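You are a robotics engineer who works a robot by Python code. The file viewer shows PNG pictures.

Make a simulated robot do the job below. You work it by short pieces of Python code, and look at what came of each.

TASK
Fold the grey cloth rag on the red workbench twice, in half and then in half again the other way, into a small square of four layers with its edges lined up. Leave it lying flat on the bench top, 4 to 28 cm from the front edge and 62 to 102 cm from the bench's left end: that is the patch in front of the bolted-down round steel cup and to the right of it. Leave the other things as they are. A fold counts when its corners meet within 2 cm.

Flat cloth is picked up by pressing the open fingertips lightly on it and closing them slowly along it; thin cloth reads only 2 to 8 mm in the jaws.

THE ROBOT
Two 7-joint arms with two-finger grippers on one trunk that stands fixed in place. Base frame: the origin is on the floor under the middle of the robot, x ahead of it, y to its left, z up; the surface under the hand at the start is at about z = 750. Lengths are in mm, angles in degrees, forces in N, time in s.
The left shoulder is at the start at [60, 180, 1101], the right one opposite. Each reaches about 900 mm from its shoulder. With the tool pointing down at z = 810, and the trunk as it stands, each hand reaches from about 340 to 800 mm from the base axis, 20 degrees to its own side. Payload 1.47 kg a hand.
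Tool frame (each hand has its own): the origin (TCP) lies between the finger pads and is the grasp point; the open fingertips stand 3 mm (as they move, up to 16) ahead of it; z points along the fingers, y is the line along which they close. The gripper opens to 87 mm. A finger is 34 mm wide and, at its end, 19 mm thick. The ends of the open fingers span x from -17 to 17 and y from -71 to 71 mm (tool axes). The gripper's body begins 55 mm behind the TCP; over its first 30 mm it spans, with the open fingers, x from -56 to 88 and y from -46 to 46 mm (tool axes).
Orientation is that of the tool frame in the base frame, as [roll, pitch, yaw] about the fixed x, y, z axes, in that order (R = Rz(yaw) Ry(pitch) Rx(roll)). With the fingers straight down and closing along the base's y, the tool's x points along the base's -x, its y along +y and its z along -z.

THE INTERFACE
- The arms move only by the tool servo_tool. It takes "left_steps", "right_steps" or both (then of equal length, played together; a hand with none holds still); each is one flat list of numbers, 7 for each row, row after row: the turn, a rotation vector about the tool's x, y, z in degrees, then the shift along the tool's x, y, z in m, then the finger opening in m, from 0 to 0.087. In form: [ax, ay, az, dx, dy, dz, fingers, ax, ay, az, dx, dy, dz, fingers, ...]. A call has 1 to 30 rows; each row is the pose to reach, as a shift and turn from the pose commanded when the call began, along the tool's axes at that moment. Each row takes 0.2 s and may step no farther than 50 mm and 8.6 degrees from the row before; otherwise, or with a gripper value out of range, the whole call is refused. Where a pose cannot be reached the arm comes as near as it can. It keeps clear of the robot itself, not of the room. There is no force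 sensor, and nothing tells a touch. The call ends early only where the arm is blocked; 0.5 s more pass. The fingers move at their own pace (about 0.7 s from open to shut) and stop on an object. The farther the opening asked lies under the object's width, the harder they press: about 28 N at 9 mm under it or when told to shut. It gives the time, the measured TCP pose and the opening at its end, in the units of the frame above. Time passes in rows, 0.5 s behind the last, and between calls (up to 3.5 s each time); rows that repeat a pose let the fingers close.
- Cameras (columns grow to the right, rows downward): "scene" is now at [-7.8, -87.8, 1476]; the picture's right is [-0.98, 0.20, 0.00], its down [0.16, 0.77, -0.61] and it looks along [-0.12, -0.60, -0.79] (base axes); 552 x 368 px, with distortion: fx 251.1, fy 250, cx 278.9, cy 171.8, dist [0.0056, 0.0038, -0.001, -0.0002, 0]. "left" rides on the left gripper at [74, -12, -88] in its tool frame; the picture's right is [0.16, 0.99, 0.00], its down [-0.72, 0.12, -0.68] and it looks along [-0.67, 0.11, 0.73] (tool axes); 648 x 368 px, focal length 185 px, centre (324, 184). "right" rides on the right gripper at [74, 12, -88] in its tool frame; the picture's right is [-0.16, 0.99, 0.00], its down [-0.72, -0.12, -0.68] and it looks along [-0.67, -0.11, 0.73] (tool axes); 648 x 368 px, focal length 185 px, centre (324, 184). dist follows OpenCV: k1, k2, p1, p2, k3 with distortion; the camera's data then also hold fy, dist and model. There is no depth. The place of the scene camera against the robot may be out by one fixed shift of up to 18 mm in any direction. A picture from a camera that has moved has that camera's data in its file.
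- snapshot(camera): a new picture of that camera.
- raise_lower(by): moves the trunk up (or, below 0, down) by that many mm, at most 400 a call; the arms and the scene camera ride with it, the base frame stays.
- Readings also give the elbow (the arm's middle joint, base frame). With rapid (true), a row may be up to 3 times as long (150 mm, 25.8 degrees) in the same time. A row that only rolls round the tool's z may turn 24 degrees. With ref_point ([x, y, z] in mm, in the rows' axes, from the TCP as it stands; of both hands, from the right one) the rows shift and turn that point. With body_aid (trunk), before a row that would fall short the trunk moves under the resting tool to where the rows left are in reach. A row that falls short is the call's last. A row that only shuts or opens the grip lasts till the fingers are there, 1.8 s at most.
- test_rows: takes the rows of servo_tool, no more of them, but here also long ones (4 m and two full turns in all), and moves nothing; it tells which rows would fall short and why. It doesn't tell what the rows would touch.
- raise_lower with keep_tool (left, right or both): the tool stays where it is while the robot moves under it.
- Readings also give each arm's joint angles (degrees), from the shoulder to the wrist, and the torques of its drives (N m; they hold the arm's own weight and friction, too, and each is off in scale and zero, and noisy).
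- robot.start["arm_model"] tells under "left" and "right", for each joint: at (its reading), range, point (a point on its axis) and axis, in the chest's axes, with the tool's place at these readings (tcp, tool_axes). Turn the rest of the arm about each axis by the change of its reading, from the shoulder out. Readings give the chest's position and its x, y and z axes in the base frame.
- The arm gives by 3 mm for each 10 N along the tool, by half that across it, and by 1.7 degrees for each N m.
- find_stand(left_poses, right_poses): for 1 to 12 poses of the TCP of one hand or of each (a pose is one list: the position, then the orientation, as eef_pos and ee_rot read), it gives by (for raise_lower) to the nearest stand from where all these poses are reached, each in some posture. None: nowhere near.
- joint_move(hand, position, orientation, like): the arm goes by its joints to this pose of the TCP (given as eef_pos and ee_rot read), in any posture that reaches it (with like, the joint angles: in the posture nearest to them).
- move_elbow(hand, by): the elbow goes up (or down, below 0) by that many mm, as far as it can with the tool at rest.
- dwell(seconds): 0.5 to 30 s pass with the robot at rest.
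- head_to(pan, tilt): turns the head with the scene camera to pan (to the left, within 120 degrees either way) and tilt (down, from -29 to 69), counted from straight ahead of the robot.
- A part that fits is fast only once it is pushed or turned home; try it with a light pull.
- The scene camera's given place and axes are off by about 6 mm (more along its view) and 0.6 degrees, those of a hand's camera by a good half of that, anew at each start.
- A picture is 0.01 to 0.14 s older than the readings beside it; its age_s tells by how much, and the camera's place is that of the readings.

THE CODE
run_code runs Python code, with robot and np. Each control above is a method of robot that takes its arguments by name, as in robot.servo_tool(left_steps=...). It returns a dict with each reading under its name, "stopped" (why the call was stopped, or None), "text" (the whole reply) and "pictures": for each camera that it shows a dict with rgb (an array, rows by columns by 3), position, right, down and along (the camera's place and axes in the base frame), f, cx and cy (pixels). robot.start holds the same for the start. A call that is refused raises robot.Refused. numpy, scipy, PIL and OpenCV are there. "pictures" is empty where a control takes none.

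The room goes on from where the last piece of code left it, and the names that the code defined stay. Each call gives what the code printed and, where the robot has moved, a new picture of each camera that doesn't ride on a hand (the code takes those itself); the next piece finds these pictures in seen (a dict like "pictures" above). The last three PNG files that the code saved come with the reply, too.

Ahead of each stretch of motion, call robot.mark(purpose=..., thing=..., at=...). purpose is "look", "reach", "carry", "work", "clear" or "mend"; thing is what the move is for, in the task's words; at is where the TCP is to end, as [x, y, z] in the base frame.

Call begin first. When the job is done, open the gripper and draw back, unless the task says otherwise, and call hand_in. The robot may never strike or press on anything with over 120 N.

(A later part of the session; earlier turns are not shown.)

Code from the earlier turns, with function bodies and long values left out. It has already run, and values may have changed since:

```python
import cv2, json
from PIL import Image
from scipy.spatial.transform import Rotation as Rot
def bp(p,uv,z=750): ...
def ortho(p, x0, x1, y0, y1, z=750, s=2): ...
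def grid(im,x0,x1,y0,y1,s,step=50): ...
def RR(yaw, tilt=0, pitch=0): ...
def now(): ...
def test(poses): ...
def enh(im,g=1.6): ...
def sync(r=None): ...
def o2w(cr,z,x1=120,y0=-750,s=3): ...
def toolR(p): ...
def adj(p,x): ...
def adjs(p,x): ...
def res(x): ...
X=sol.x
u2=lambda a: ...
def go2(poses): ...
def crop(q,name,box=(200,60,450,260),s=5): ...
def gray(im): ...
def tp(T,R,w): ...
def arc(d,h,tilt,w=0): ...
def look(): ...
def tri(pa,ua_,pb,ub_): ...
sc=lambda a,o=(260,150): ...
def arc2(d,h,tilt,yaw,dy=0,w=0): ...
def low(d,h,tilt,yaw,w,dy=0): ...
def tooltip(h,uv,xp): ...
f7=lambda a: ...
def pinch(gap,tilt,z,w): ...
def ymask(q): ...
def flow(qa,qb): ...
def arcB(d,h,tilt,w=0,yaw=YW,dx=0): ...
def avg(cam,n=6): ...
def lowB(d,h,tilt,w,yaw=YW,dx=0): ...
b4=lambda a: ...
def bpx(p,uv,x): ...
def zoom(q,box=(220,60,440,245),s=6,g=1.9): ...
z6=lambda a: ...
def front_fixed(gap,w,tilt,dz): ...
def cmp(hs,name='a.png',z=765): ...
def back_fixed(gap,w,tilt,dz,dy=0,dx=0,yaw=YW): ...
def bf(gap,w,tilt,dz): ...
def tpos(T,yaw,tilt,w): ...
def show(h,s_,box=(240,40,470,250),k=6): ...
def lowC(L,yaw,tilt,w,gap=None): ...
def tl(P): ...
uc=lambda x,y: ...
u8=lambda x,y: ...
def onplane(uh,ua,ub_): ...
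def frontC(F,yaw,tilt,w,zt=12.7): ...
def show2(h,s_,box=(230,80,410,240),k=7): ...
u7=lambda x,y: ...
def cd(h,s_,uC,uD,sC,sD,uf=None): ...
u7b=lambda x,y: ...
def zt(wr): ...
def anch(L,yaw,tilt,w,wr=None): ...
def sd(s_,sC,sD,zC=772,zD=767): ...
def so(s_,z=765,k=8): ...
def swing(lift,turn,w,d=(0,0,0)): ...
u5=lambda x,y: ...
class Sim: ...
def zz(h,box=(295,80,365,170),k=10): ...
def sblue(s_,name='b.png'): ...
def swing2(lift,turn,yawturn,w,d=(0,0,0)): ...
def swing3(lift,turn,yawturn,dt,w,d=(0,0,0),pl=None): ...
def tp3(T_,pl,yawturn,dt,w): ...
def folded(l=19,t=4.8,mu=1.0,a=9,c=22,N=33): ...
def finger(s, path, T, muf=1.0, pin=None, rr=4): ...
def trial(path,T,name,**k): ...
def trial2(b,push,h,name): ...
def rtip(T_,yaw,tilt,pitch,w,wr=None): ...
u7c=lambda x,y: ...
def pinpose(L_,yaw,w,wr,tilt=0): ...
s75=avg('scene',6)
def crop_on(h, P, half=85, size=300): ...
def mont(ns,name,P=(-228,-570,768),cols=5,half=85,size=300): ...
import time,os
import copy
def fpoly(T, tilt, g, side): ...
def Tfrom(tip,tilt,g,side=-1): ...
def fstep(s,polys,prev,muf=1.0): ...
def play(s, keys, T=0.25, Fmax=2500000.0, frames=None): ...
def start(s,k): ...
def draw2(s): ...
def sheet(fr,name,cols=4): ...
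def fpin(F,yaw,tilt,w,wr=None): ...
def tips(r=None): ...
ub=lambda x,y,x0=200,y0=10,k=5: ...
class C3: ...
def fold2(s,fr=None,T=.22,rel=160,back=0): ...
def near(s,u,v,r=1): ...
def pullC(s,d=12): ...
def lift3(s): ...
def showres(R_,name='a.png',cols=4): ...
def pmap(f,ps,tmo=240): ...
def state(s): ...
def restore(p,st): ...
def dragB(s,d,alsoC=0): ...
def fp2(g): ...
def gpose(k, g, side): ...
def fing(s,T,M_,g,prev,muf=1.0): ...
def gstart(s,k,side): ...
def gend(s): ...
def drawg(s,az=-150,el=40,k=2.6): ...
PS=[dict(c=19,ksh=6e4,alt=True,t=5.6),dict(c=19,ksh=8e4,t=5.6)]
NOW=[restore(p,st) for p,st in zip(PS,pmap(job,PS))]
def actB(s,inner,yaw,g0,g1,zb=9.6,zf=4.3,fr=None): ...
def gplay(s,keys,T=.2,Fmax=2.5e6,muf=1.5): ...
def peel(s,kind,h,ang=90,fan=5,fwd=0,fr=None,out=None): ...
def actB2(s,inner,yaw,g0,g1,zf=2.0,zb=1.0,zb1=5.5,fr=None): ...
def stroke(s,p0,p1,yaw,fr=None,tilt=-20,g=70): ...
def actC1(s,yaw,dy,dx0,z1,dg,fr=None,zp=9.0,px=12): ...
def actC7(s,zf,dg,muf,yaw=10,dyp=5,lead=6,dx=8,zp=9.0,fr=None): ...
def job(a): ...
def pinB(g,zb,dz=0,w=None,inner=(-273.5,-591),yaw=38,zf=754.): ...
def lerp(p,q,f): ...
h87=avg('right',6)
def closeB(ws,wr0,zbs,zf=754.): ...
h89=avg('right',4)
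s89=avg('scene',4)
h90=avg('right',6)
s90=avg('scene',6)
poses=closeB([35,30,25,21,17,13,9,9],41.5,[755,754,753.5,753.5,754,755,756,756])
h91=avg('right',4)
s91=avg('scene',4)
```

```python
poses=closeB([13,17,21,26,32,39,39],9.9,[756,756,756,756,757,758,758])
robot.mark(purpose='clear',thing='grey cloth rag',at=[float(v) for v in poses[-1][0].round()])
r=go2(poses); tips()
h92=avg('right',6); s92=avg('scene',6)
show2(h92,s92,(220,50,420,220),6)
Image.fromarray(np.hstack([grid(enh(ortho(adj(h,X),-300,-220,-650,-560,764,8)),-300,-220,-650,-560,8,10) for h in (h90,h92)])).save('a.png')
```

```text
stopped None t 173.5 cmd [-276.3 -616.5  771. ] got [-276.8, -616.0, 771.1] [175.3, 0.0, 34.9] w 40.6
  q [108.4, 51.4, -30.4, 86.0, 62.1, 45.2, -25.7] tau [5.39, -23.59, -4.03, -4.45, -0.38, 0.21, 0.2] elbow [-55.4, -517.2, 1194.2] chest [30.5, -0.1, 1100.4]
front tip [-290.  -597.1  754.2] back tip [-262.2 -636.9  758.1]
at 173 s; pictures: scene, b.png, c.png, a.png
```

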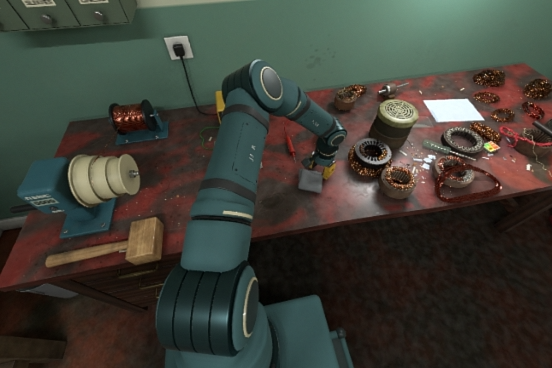

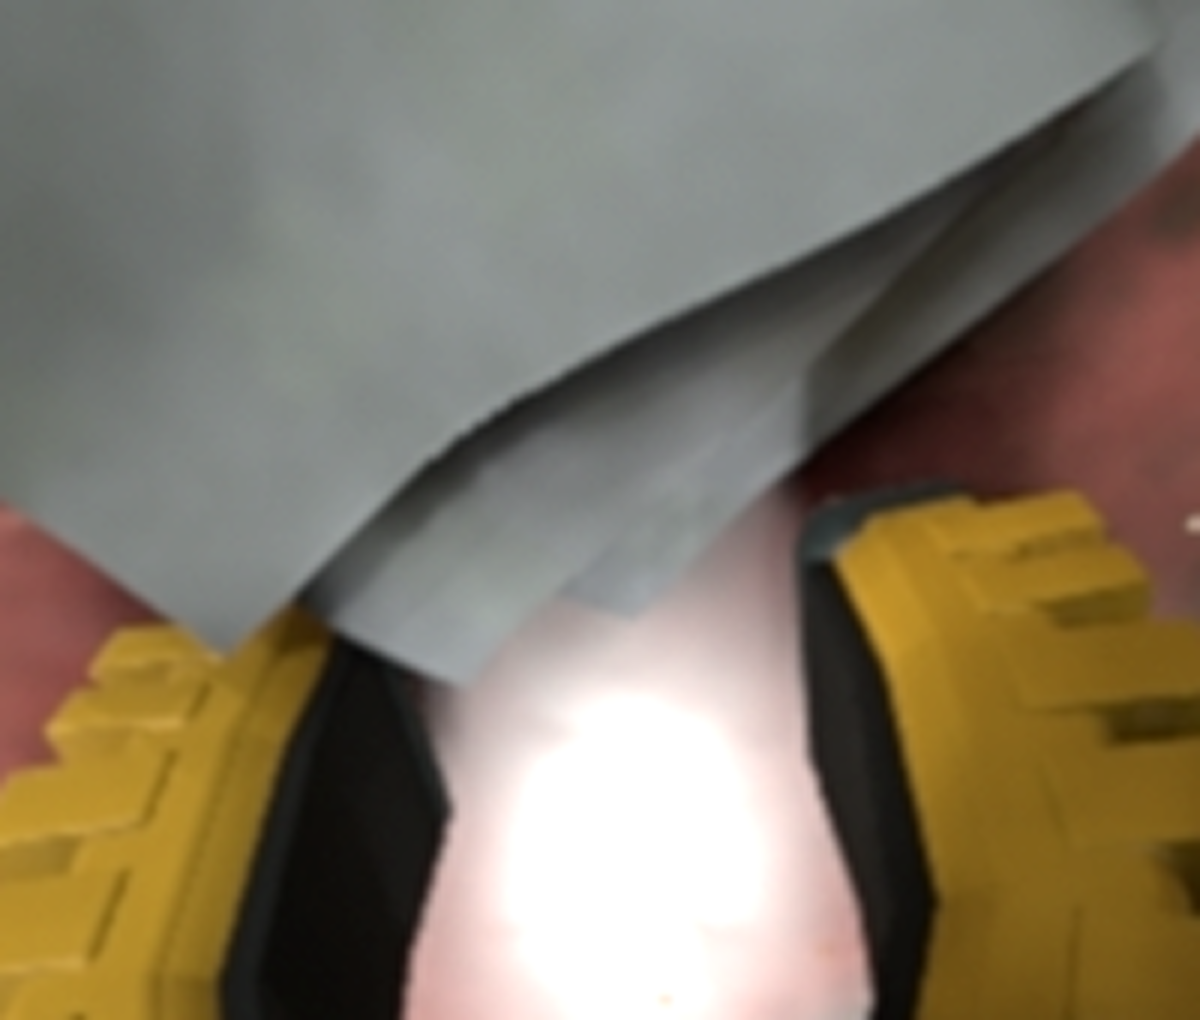

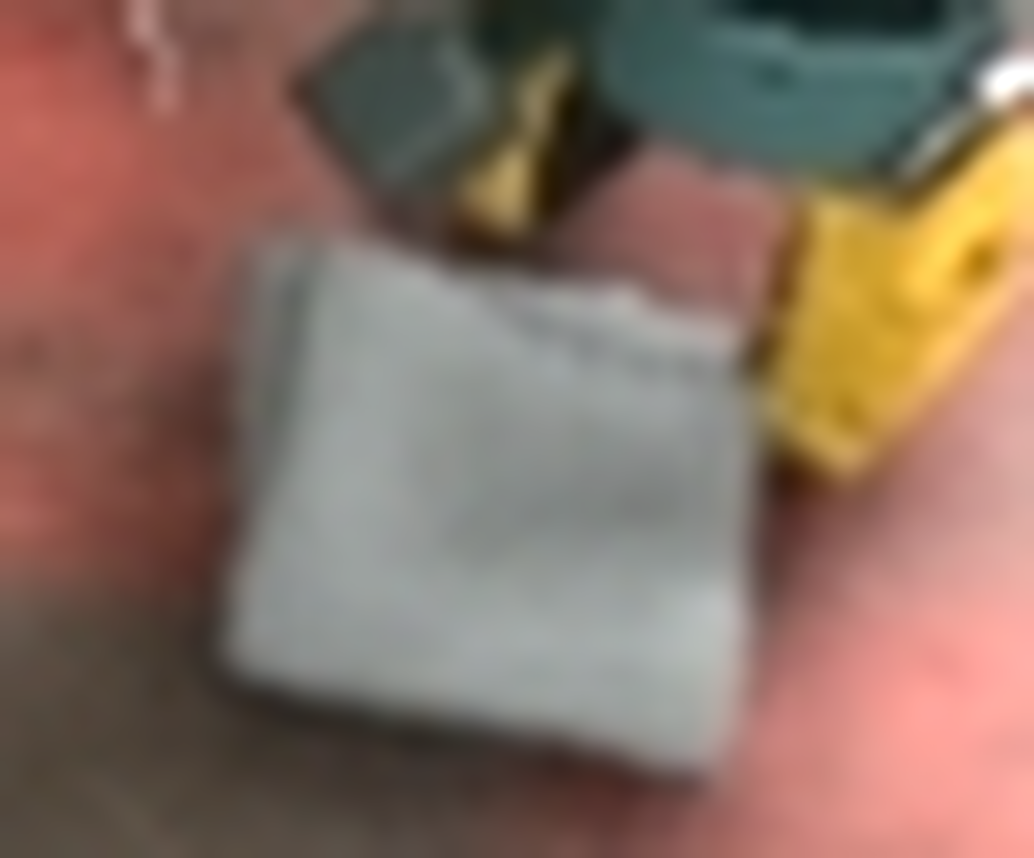

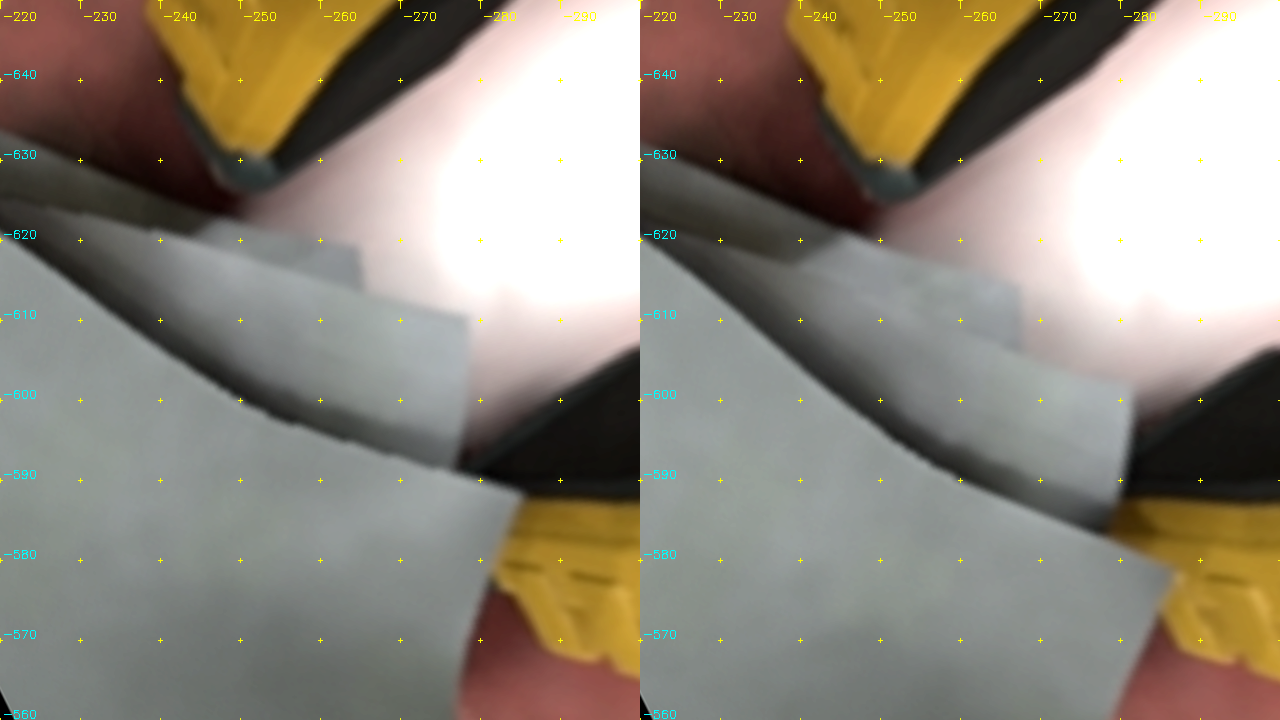

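```python
p0=now(); ex=np.array([np.cos(np.radians(35)),np.sin(np.radians(35)),0])
poses=[(p0[0]+[0,0,4]-2*ex,p0[1],39),(p0[0]+[0,0,12]-8*ex,p0[1],39),(p0[0]+[0,0,26]-16*ex,RR(30,-2),39),(np.array([-298,-620,808.]),RR(23,2),43),(np.array([-304,-612,815.]),RR(16,5),48)]
rr_=test(poses)
if 'every row is in reach' in rr_['text']:
    robot.mark(purpose='clear',thing='grey cloth rag',at=[float(v) for v in poses[-1][0].round()])
    r=go2(poses); tips()
    h93=avg('right',6); s93=avg('scene',6)
    show2(h93,s93,(220,0,420,170),6)
    Image.fromarray(grid(enh(ortho(adj(h93,X),-310,-220,-650,-510,760,8)),-310,-220,-650,-510,8,10)).save('a.png')
```

```text
every row is in reach
stopped None t 174.9 cmd [-304. -612.  815.] got [-304.9, -611.6, 814.2] [-174.9, 0.1, 15.8] w 49.2
  q [103.6, 52.2, -42.1, 80.7, 53.1, 53.9, 3.4] tau [4.82, -23.23, -5.29, -4.29, -0.57, 0.12, 0.21] elbow [-34.0, -520.0, 1188.7] chest [30.4, 0.0, 1100.5]
front tip [-313.3 -582.1  803. ] back tip [-297.3 -638.7  797.8]
at 175 s; pictures: scene, b.png, c.png, a.png
```

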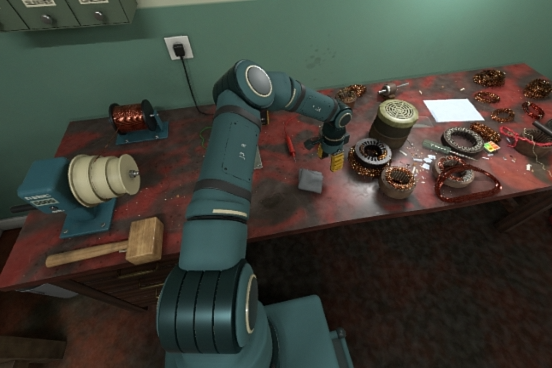

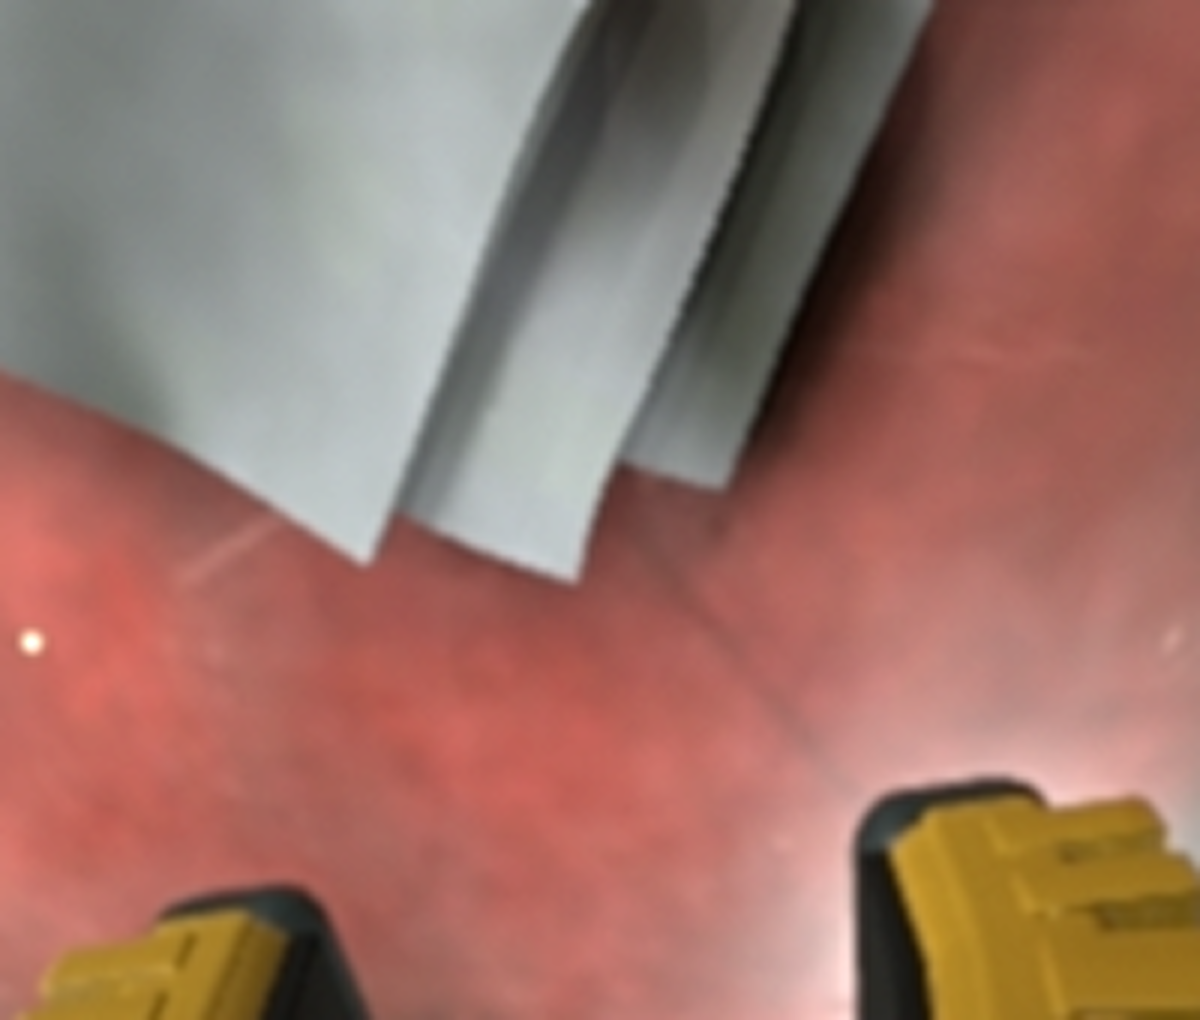

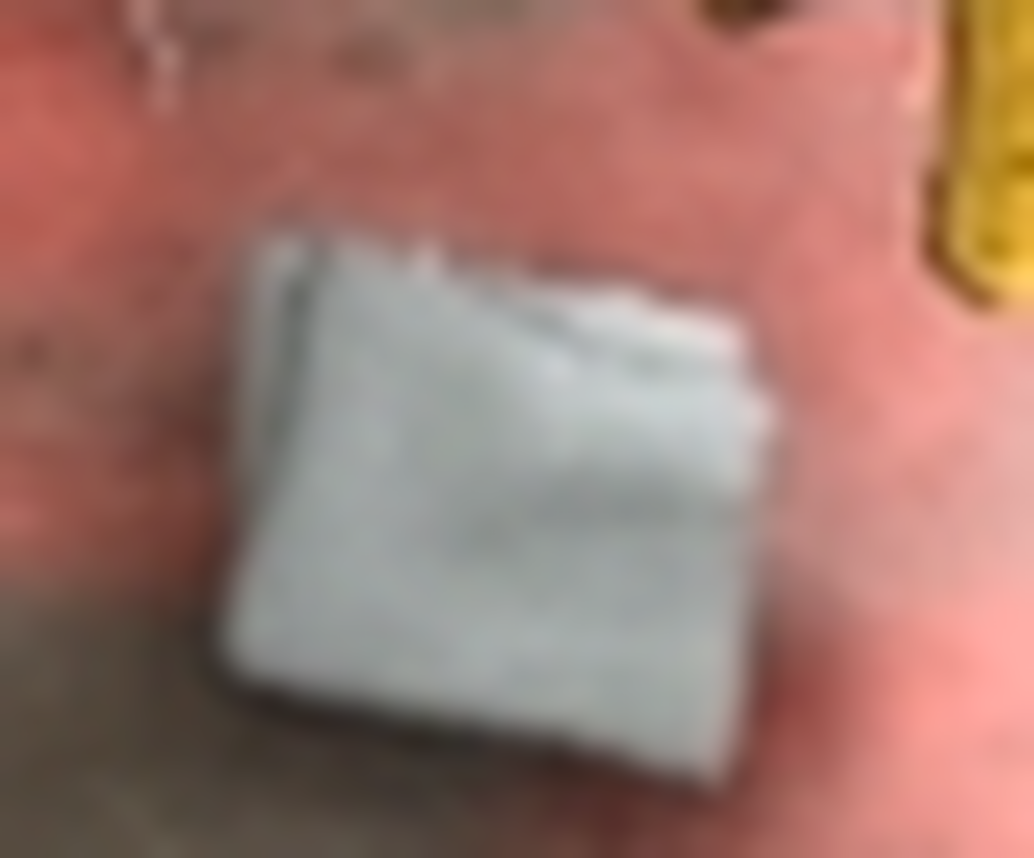

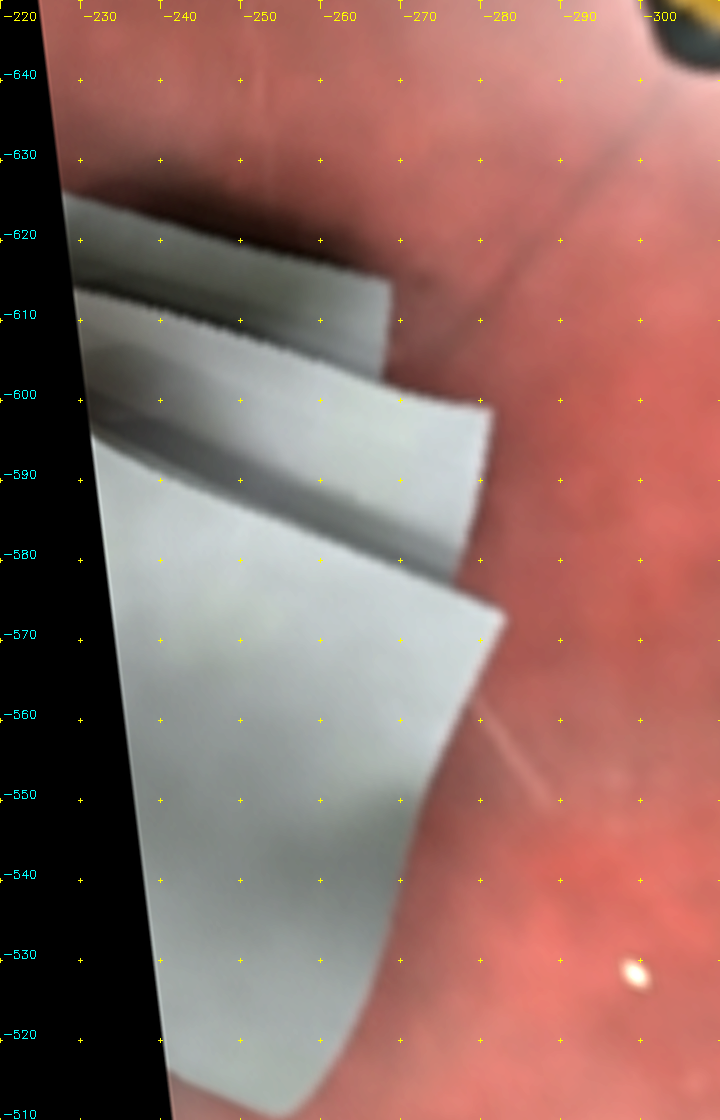

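```python
S_=adjs(s93,X[7:13]); H_=adj(h93,X)
Image.fromarray(cv2.resize(enh(s75['rgb'][95:205,295:425],1.3),None,fx=9,fy=9,interpolation=cv2.INTER_CUBIC)).save('a.png')
Image.fromarray(grid(enh(ortho(adjs(s75,X[7:13]),-560,-160,-920,-480,752,2),1.3),-560,-160,-920,-480,2,40)).save('b.png')
u6=lambda x,y:ub(x,y,220,0,6)
for n,u,s_ in [('C',(368,568),(778,395)),('D',(578,583),(745,322)),('A',(725,490),(640,290))]:
    print(n,tri(H_,u6(*u),S_,uc(*s_)),[bp(H_,u6(*u),z).round(1)[0] for z in {'C':(772,776),'D':(764,768),'A':(758,762)}[n]])
```

```text
C (array([-277.45, -577.48,  775.82]), np.float64(0.5007641808523674)) [array([-279.1, -576.5,  772. ]), array([-277.6, -577.5,  776. ])]
D (array([-279.78, -599.55,  766.23]), np.float64(0.920710407295633)) [array([-280.1, -599.4,  764. ]), array([-278.7, -599.7,  768. ])]
A (array([-268.56, -615.01,  759.04]), np.float64(1.14287854099107)) [array([-269.4, -615. ,  758. ]), array([-268.4, -614.8,  762. ])]
at 175 s; pictures: a.png, b.png
```

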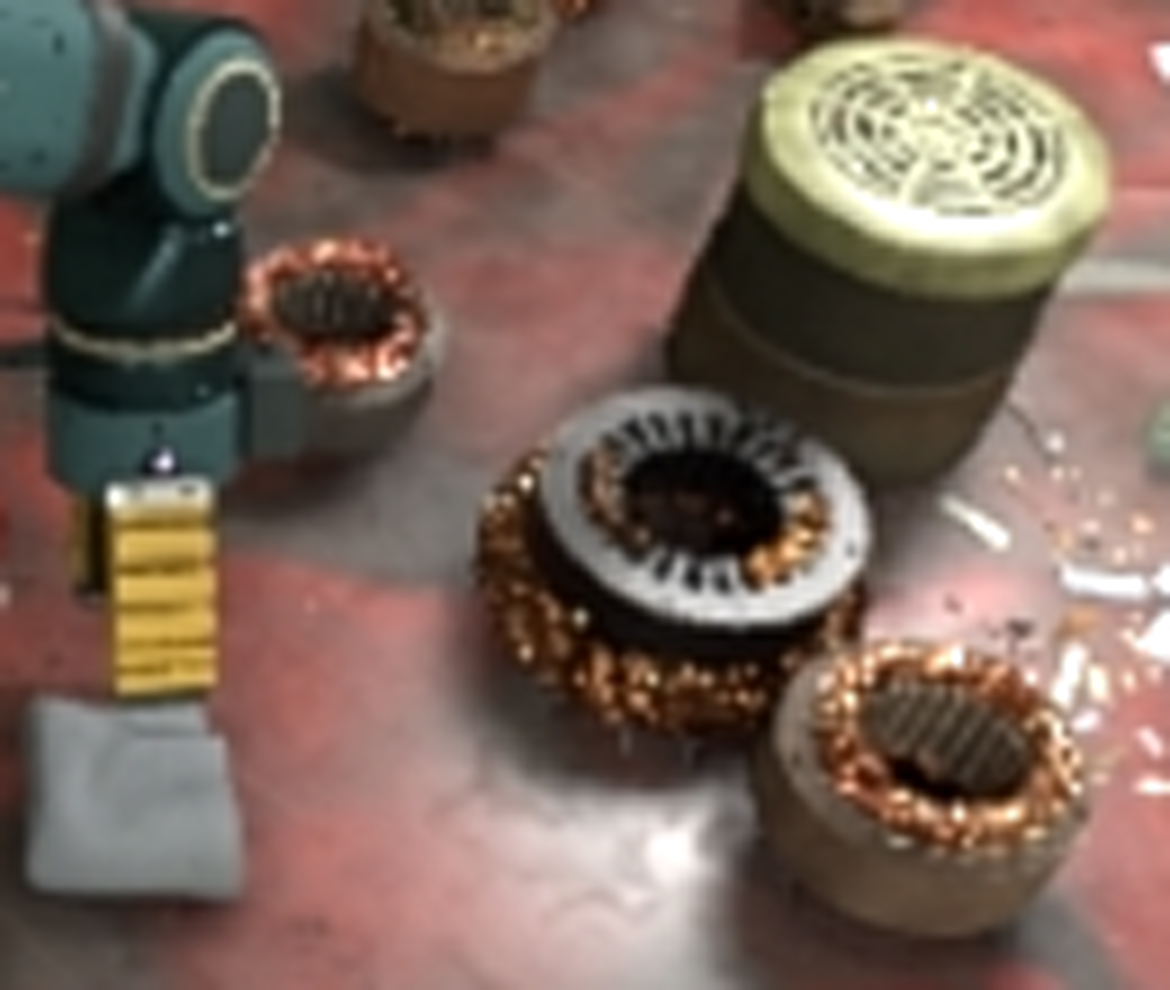

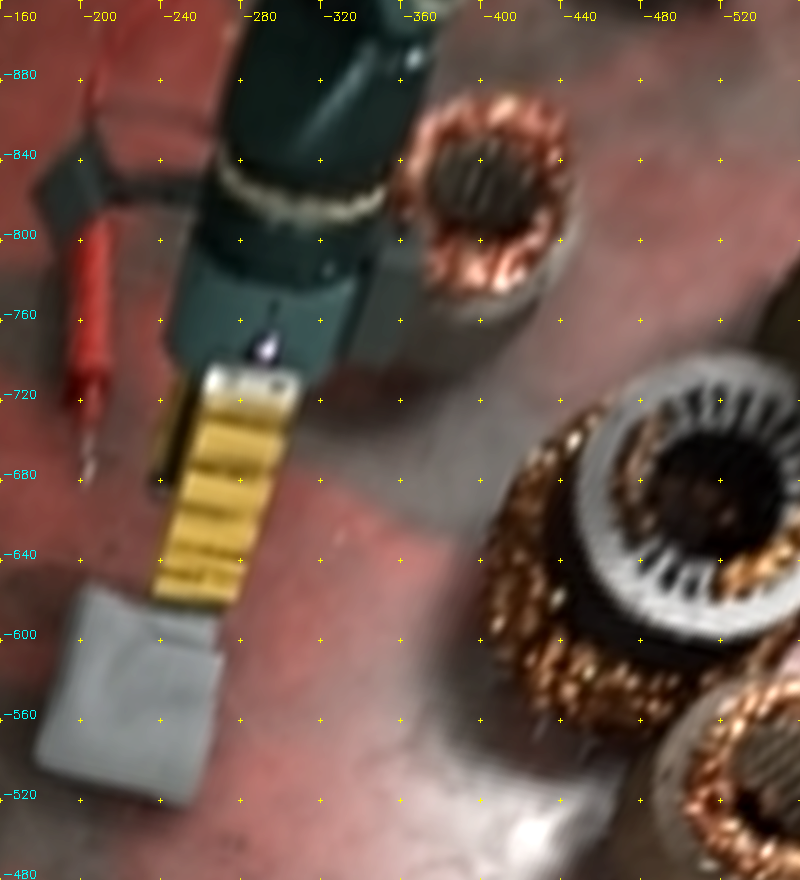

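```python
p0=now(); p1=(np.array([-293,-616,803.]),RR(8,37),32)
poses=[lerp(p0,p1,f) for f in np.linspace(0,1,6)[1:]]
rr_=test(poses)
if 'every row is in reach' in rr_['text']:
    robot.mark(purpose='look',thing='grey cloth rag',at=[float(v) for v in poses[-1][0].round()])
    r=go2(poses); tips()
    h94=avg('right',8); s94=avg('scene',6)
    show2(h94,s94,(240,20,400,160),8)
    Image.fromarray(grid(enh(ortho(adj(h94,X),-310,-220,-650,-540,756,8),1.6),-310,-220,-650,-540,8,10)).save('a.png')
```

```text
every row is in reach
stopped None t 176.3 cmd [-293. -616.  803.] got [-293.7, -615.8, 804.0] [-142.8, 0.2, 8.0] w 34.0
  q [100.8, 69.4, -53.1, 52.0, 33.9, 83.9, 34.6] tau [5.26, -25.17, -4.77, -2.88, -0.92, 0.44, 0.17] elbow [-34.9, -532.7, 1084.6] chest [30.5, 0.0, 1100.5]
front tip [-297.3 -590.4  803.9] back tip [-292.8 -622.6  779.3]
at 176 s; pictures: scene, b.png, c.png, a.png
```

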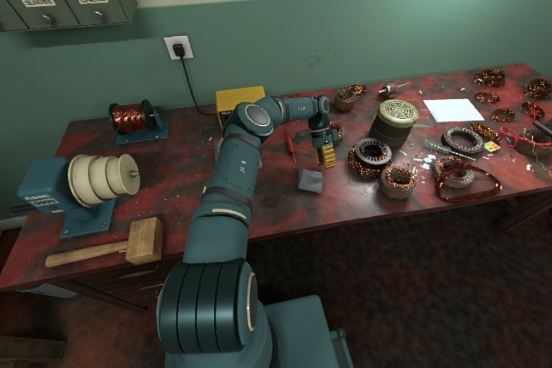

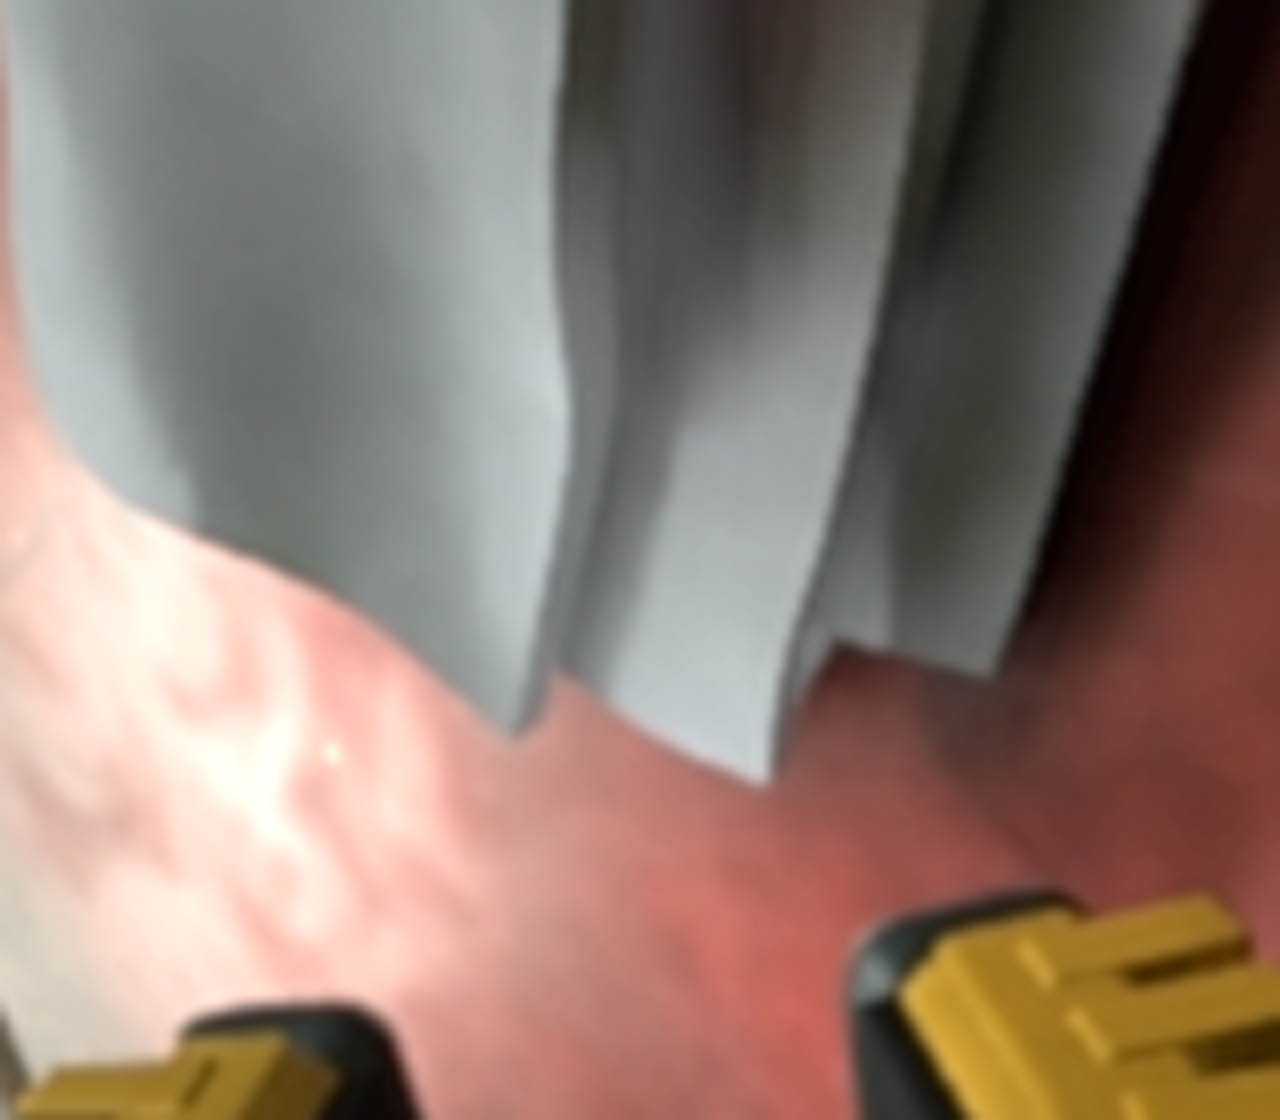

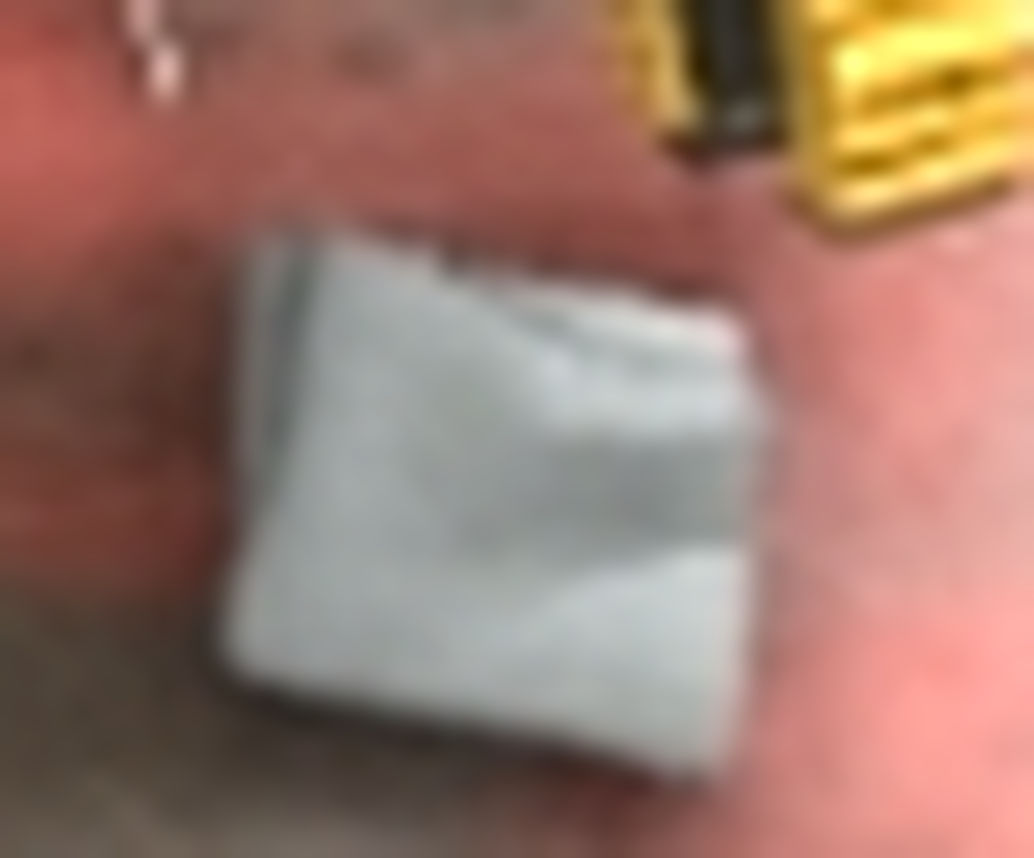

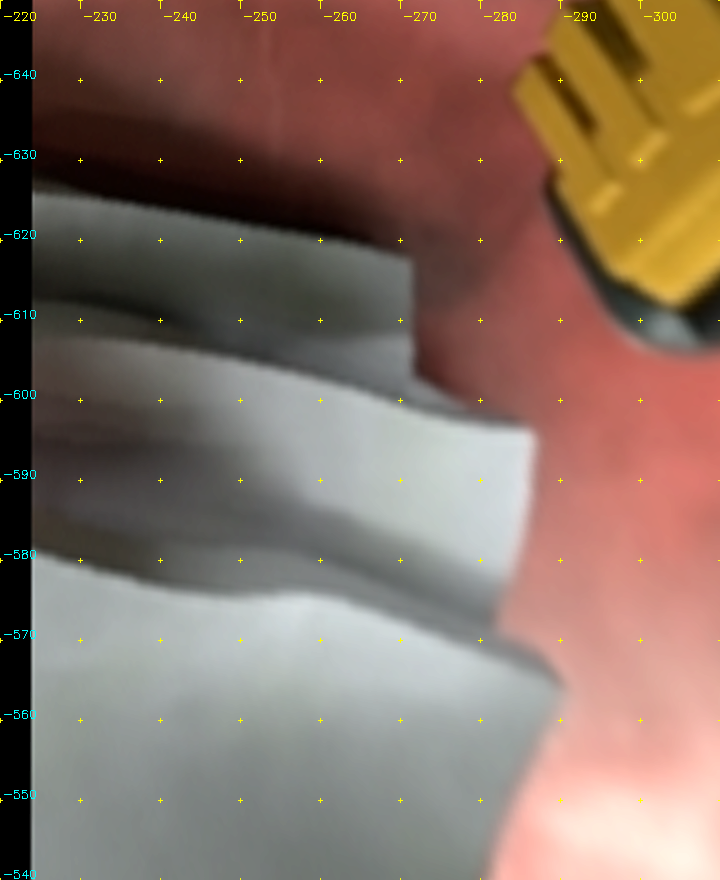

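```python
REAL2=dict(B=(-282,-592),A=(-268.6,-615),D=(-279.5,-599.5),C=(-277.5,-577.5))
def job(k):
    s=copy.deepcopy(NOW[k]); idx=np.array([s.I[0,0],s.I[-1,0],s.I[-1,-1],s.I[0,-1]]); ap=np.array([s.I[6,6]])
    for it in range(3):
        p0=s.x[idx].copy(); p1=p0.copy(); p1[:,:2]=[REAL2[c] for c in 'BADC']; p1[:,:2]+=(p1-p0)[:,:2]*0.4
        for f in np.linspace(0,1,15): s.cl=[(idx,p0+(p1-p0)*f)]; s.run(.02)
        s.free(.1)
    return state(s)
t0=time.time(); NOW2=[restore(p,st) for p,st in zip(PS,pmap(job,[0,1]))]
for s in NOW2: print(s.rep(), s.x[s.I[6,6]].round(0), {k:v.round(0) for k,v in s.cor().items()})
def opn(s,kind,ang,fr=None,yawax=-20,rot=0.75):
    u=s.uv[:,0]; v=s.uv[:,1]; m=(v>80-1.2*s.ds)&(abs(u)>35)&(abs(u)<75)
    if kind=='D': m&=u>0
    s.grab(np.nonzero(m)[0]); P0=s.gP.copy(); ap=s.x[s.I[6,6]]; ax=np.array([np.cos(np.radians(yawax)),np.sin(np.radians(yawax)),0]); O=np.array([ap[0],ap[1]-4,8])
    for an in np.linspace(0,ang,7)[1:]:
        P=O+Rot.from_rotvec(-np.radians(an)*ax).apply(P0-O); P[2]=max(P[2],14); s.mv(P,-an*rot*ax,.17)
    if fr is not None: fr.append(s.draw(k=1.9))
    s.free(.4)
    if fr is not None: fr.append(s.draw(k=1.9,el=70))
def job(a):
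    k,kind,ang=a; s=copy.deepcopy(NOW2[k]); fr=[]; opn(s,kind,ang,fr); return [str(a)+' '+s.rep()],fr,state(s)
args=[(k,kind,ang) for kind,ang in (('both',125),('both',160),('D',160)) for k in (0,1)]
RO=pmap(job,args); showres([r[:2] for r in RO]); print(time.time()-t0)
```

```text
A-B(11,-22)=24.9 D-C(1,-24)=23.6 C-B(4,17)=17.1 D-A(-6,15)=16.6 top 42 [-179. -552.    9.] {'B': array([-282., -592.,    3.]), 'A': array([-271., -615.,    7.]), 'D': array([-277., -599.,   14.]), 'C': array([-279., -576.,   19.])}
A-B(8,-22)=23.7 D-C(2,-24)=24.1 C-B(4,16)=16.7 D-A(-1,15)=14.6 top 45 [-179. -557.    4.] {'B': array([-283., -592.,    3.]), 'A': array([-275., -615.,    6.]), 'D': array([-276., -600.,   14.]), 'C': array([-278., -576.,   19.])}
(0, 'both', 125) A-B(11,-22)=24.5 D-C(-15,-13)=20.3 C-B(59,148)=159.7 D-A(32,157)=160.1 top 21
(1, 'both', 125) A-B(8,-20)=22.2 D-C(-12,-13)=17.5 C-B(63,147)=159.7 D-A(43,154)=160.1 top 19
(0, 'both', 160) A-B(11,-19)=22.3 D-C(-12,-12)=17.2 C-B(58,149)=159.9 D-A(34,156)=160.1 top 20
(1, 'both', 160) A-B(9,-14)=16.4 D-C(-3,-9)=9.4 C-B(56,150)=159.7 D-A(44,154)=160.3 top 19
(0, 'D', 160) A-B(10,-18)=21.0 D-C(-12,-11)=15.9 C-B(62,147)=159.9 D-A(41,155)=160.1 top 20
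(1, 'D', 160) A-B(8,-19)=20.9 D-C(-11,-12)=16.1 C-B(66,145)=159.8 D-A(47,153)=160.2 top 19
31.977182149887085
at 176 s; pictures: a.png
```

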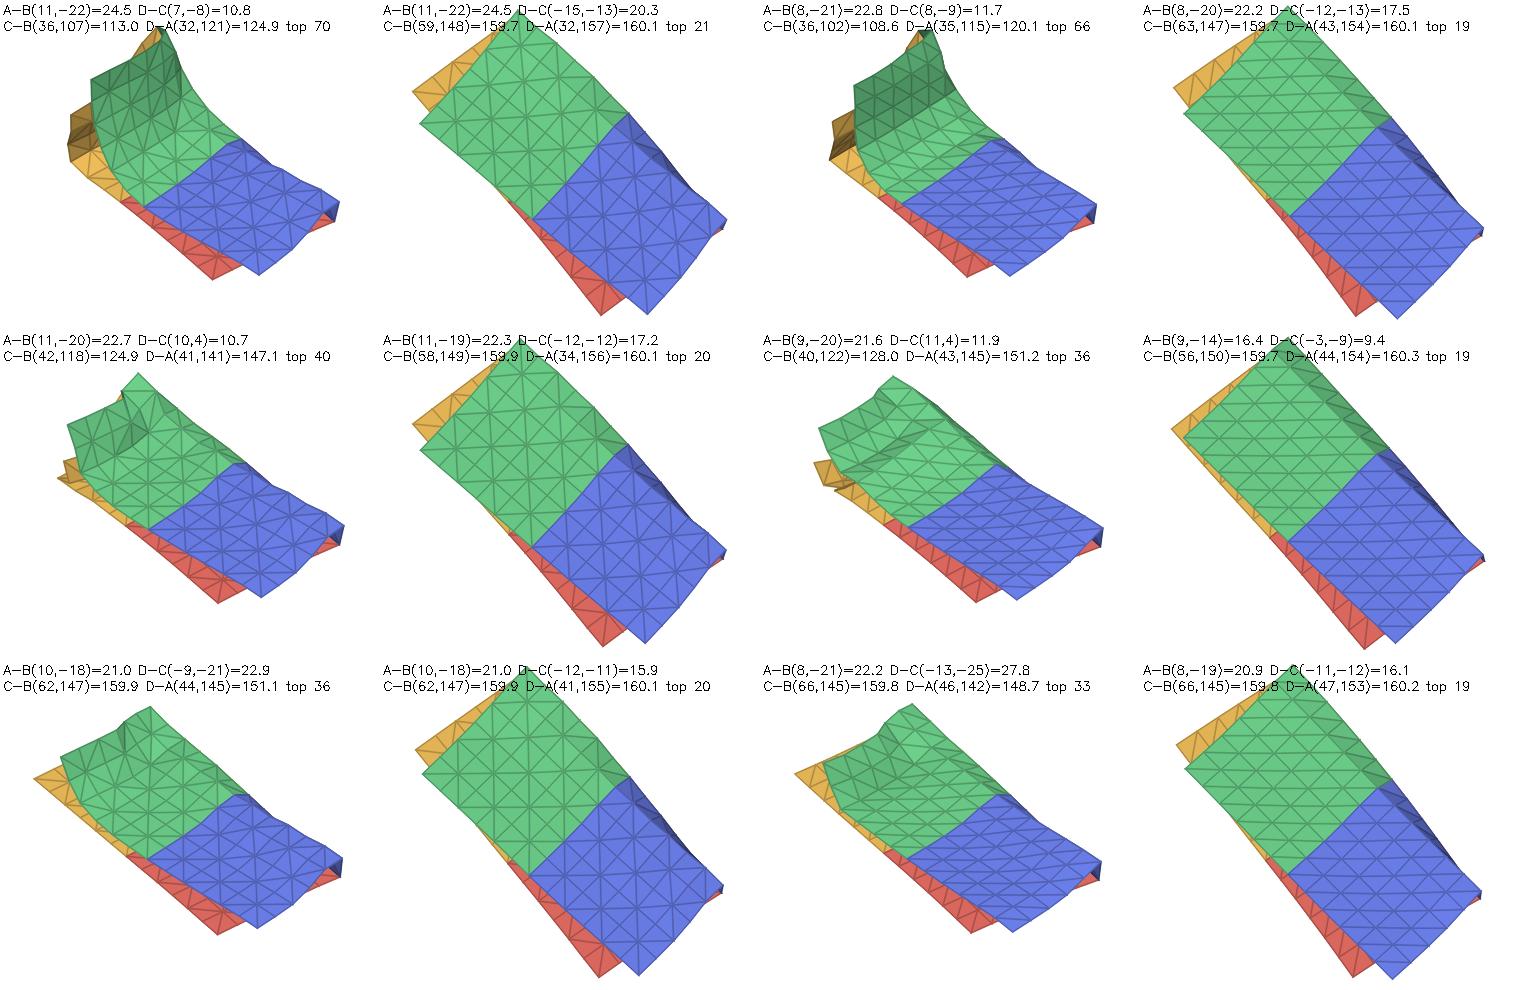

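```python
def opn2(s,fwd,zend,fan=4,fr=None,out=None,yawax=-20,rot=140):
    u=s.uv[:,0]; v=s.uv[:,1]; idx=np.nonzero((v>80-1.2*s.ds)&(abs(u)>35)&(abs(u)<75))[0]
    s.grab(idx); s.gl[s.uv[idx,0]<0,1]-=fan; P0=s.gP.copy(); ap=s.x[s.I[6,6]]; ax=np.array([np.cos(np.radians(yawax)),np.sin(np.radians(yawax)),0]); O=np.array([ap[0],ap[1]-4,8]); fw=np.array([-ax[1],ax[0],0])
    for an in np.linspace(0,165,7)[1:]:
        P=O+Rot.from_rotvec(-np.radians(an)*ax).apply(P0-O); P[2]=max(P[2],zend); s.mv(P,-an/165*rot*ax,.15)
    for d in fwd:
        s.mv(P+fw*d,-rot*ax,.2); out.append('  fwd %d '%d+s.rep()+' B'+str(s.cor()['B'].round()))
    fr.append(s.draw(k=1.9)); s.free(.4); fr.append(s.draw(k=1.9,el=70))
def job(a):
    k,zend=a; s=copy.deepcopy(NOW2[k]); fr=[]; out=[str(a)]; opn2(s,(0,12,24,36),zend,fr=fr,out=out); return out+[' flat '+s.rep()],fr,state(s)
args=[(k,z) for z in (18,35,55) for k in (0,1)]
t0=time.time(); RO2=pmap(job,args); showres([r[:2] for r in RO2]); print(time.time()-t0)
```

```text
(0, 18)
  fwd 0 A-B(10,-20)=22.1 D-C(11,7)=12.9 C-B(43,121)=128.4 D-A(44,147)=153.8 top 39 B[-282. -593.    3.]
  fwd 12 A-B(9,-20)=21.6 D-C(11,6)=12.5 C-B(47,121)=130.0 D-A(49,147)=155.3 top 39 B[-282. -582.    3.]
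  fwd 24 A-B(4,-8)=9.0 D-C(11,7)=12.4 C-B(52,128)=138.3 D-A(59,143)=154.6 top 35 B[-283. -578.    3.]
  fwd 36 A-B(5,7)=8.9 D-C(10,5)=10.8 C-B(55,147)=156.9 D-A(60,144)=155.9 top 34 B[-280. -582.    3.]
 flat A-B(4,7)=8.1 D-C(12,4)=12.4 C-B(55,150)=159.9 D-A(62,147)=160.0 top 19
(1, 18)
  fwd 0 A-B(9,-18)=20.1 D-C(12,6)=13.4 C-B(42,124)=131.3 D-A(45,149)=155.6 top 34 B[-284. -604.    3.]
  fwd 12 A-B(4,3)=5.1 D-C(12,6)=13.1 C-B(46,143)=150.6 D-A(53,147)=156.2 top 34 B[-283. -611.    3.]
  fwd 24 A-B(2,10)=10.4 D-C(12,7)=13.8 C-B(44,149)=155.6 D-A(54,146)=155.5 top 34 B[-278. -606.    3.]
  fwd 36 A-B(2,10)=10.4 D-C(12,7)=13.5 C-B(43,150)=155.8 D-A(52,146)=155.3 top 34 B[-272. -596.    3.]
 flat A-B(2,10)=10.3 D-C(16,6)=17.3 C-B(42,154)=159.9 D-A(57,150)=160.1 top 20
(0, 35)
  fwd 0 A-B(9,-14)=16.4 D-C(11,6)=12.5 C-B(43,122)=128.9 D-A(45,142)=148.4 top 52 B[-282. -593.    3.]
  fwd 12 A-B(4,-0)=4.4 D-C(10,5)=11.5 C-B(47,135)=143.0 D-A(53,140)=150.0 top 51 B[-282. -594.    3.]
  fwd 24 A-B(5,4)=6.4 D-C(10,5)=11.5 C-B(48,140)=147.8 D-A(53,141)=150.4 top 51 B[-278. -588.    3.]
  fwd 36 A-B(5,4)=6.4 D-C(10,5)=11.6 C-B(48,140)=147.7 D-A(54,141)=150.5 top 51 B[-275. -576.    3.]
 flat A-B(5,4)=6.0 D-C(11,2)=11.3 C-B(51,152)=159.9 D-A(57,149)=159.9 top 19
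(1, 35)
  fwd 0 A-B(8,-20)=21.3 D-C(11,5)=12.6 C-B(42,115)=122.1 D-A(45,140)=146.9 top 51 B[-283. -594.    3.]
  fwd 12 A-B(4,-6)=7.4 D-C(12,7)=13.6 C-B(45,126)=133.9 D-A(53,139)=148.7 top 51 B[-283. -595.    3.]
  fwd 24 A-B(4,7)=7.6 D-C(12,6)=13.3 C-B(46,141)=147.9 D-A(54,140)=150.1 top 51 B[-279. -598.    3.]
  fwd 36 A-B(4,7)=7.7 D-C(12,6)=13.0 C-B(44,142)=148.8 D-A(52,141)=150.5 top 51 B[-273. -588.    3.]
 flat A-B(3,7)=7.6 D-C(17,3)=17.5 C-B(43,154)=159.8 D-A(57,149)=160.0 top 20
(0, 55)
  fwd 0 A-B(3,-3)=4.3 D-C(11,6)=11.9 C-B(42,123)=129.8 D-A(50,131)=139.8 top 71 B[-281. -594.    3.]
  fwd 12 A-B(4,2)=4.7 D-C(10,5)=11.6 C-B(45,130)=137.3 D-A(51,133)=142.0 top 71 B[-279. -589.    3.]
  fwd 24 A-B(4,2)=4.7 D-C(10,5)=11.6 C-B(46,129)=136.7 D-A(52,132)=141.6 top 71 B[-276. -577.    3.]
  fwd 36 A-B(4,2)=4.7 D-C(10,5)=11.7 C-B(46,128)=136.4 D-A(53,131)=141.4 top 71 B[-273. -565.    3.]
 flat A-B(4,2)=4.5 D-C(9,0)=8.6 C-B(52,151)=159.9 D-A(57,150)=159.9 top 18
(1, 55)
  fwd 0 A-B(3,-6)=6.8 D-C(12,6)=13.1 C-B(41,116)=123.5 D-A(50,129)=137.8 top 71 B[-283. -596.    3.]
  fwd 12 A-B(4,3)=4.9 D-C(11,5)=12.6 C-B(44,129)=136.3 D-A(51,131)=140.9 top 71 B[-281. -597.    3.]
  fwd 24 A-B(4,4)=5.9 D-C(11,5)=12.6 C-B(42,131)=138.0 D-A(50,132)=141.3 top 71 B[-275. -588.    3.]
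  fwd 36 A-B(4,5)=5.9 D-C(11,5)=12.6 C-B(41,132)=138.4 D-A(49,133)=141.7 top 71 B[-270. -577.    3.]
 flat A-B(4,4)=5.8 D-C(16,1)=15.7 C-B(43,154)=159.9 D-A(55,150)=159.9 top 20
33.19853138923645
at 176 s; pictures: a.png
```

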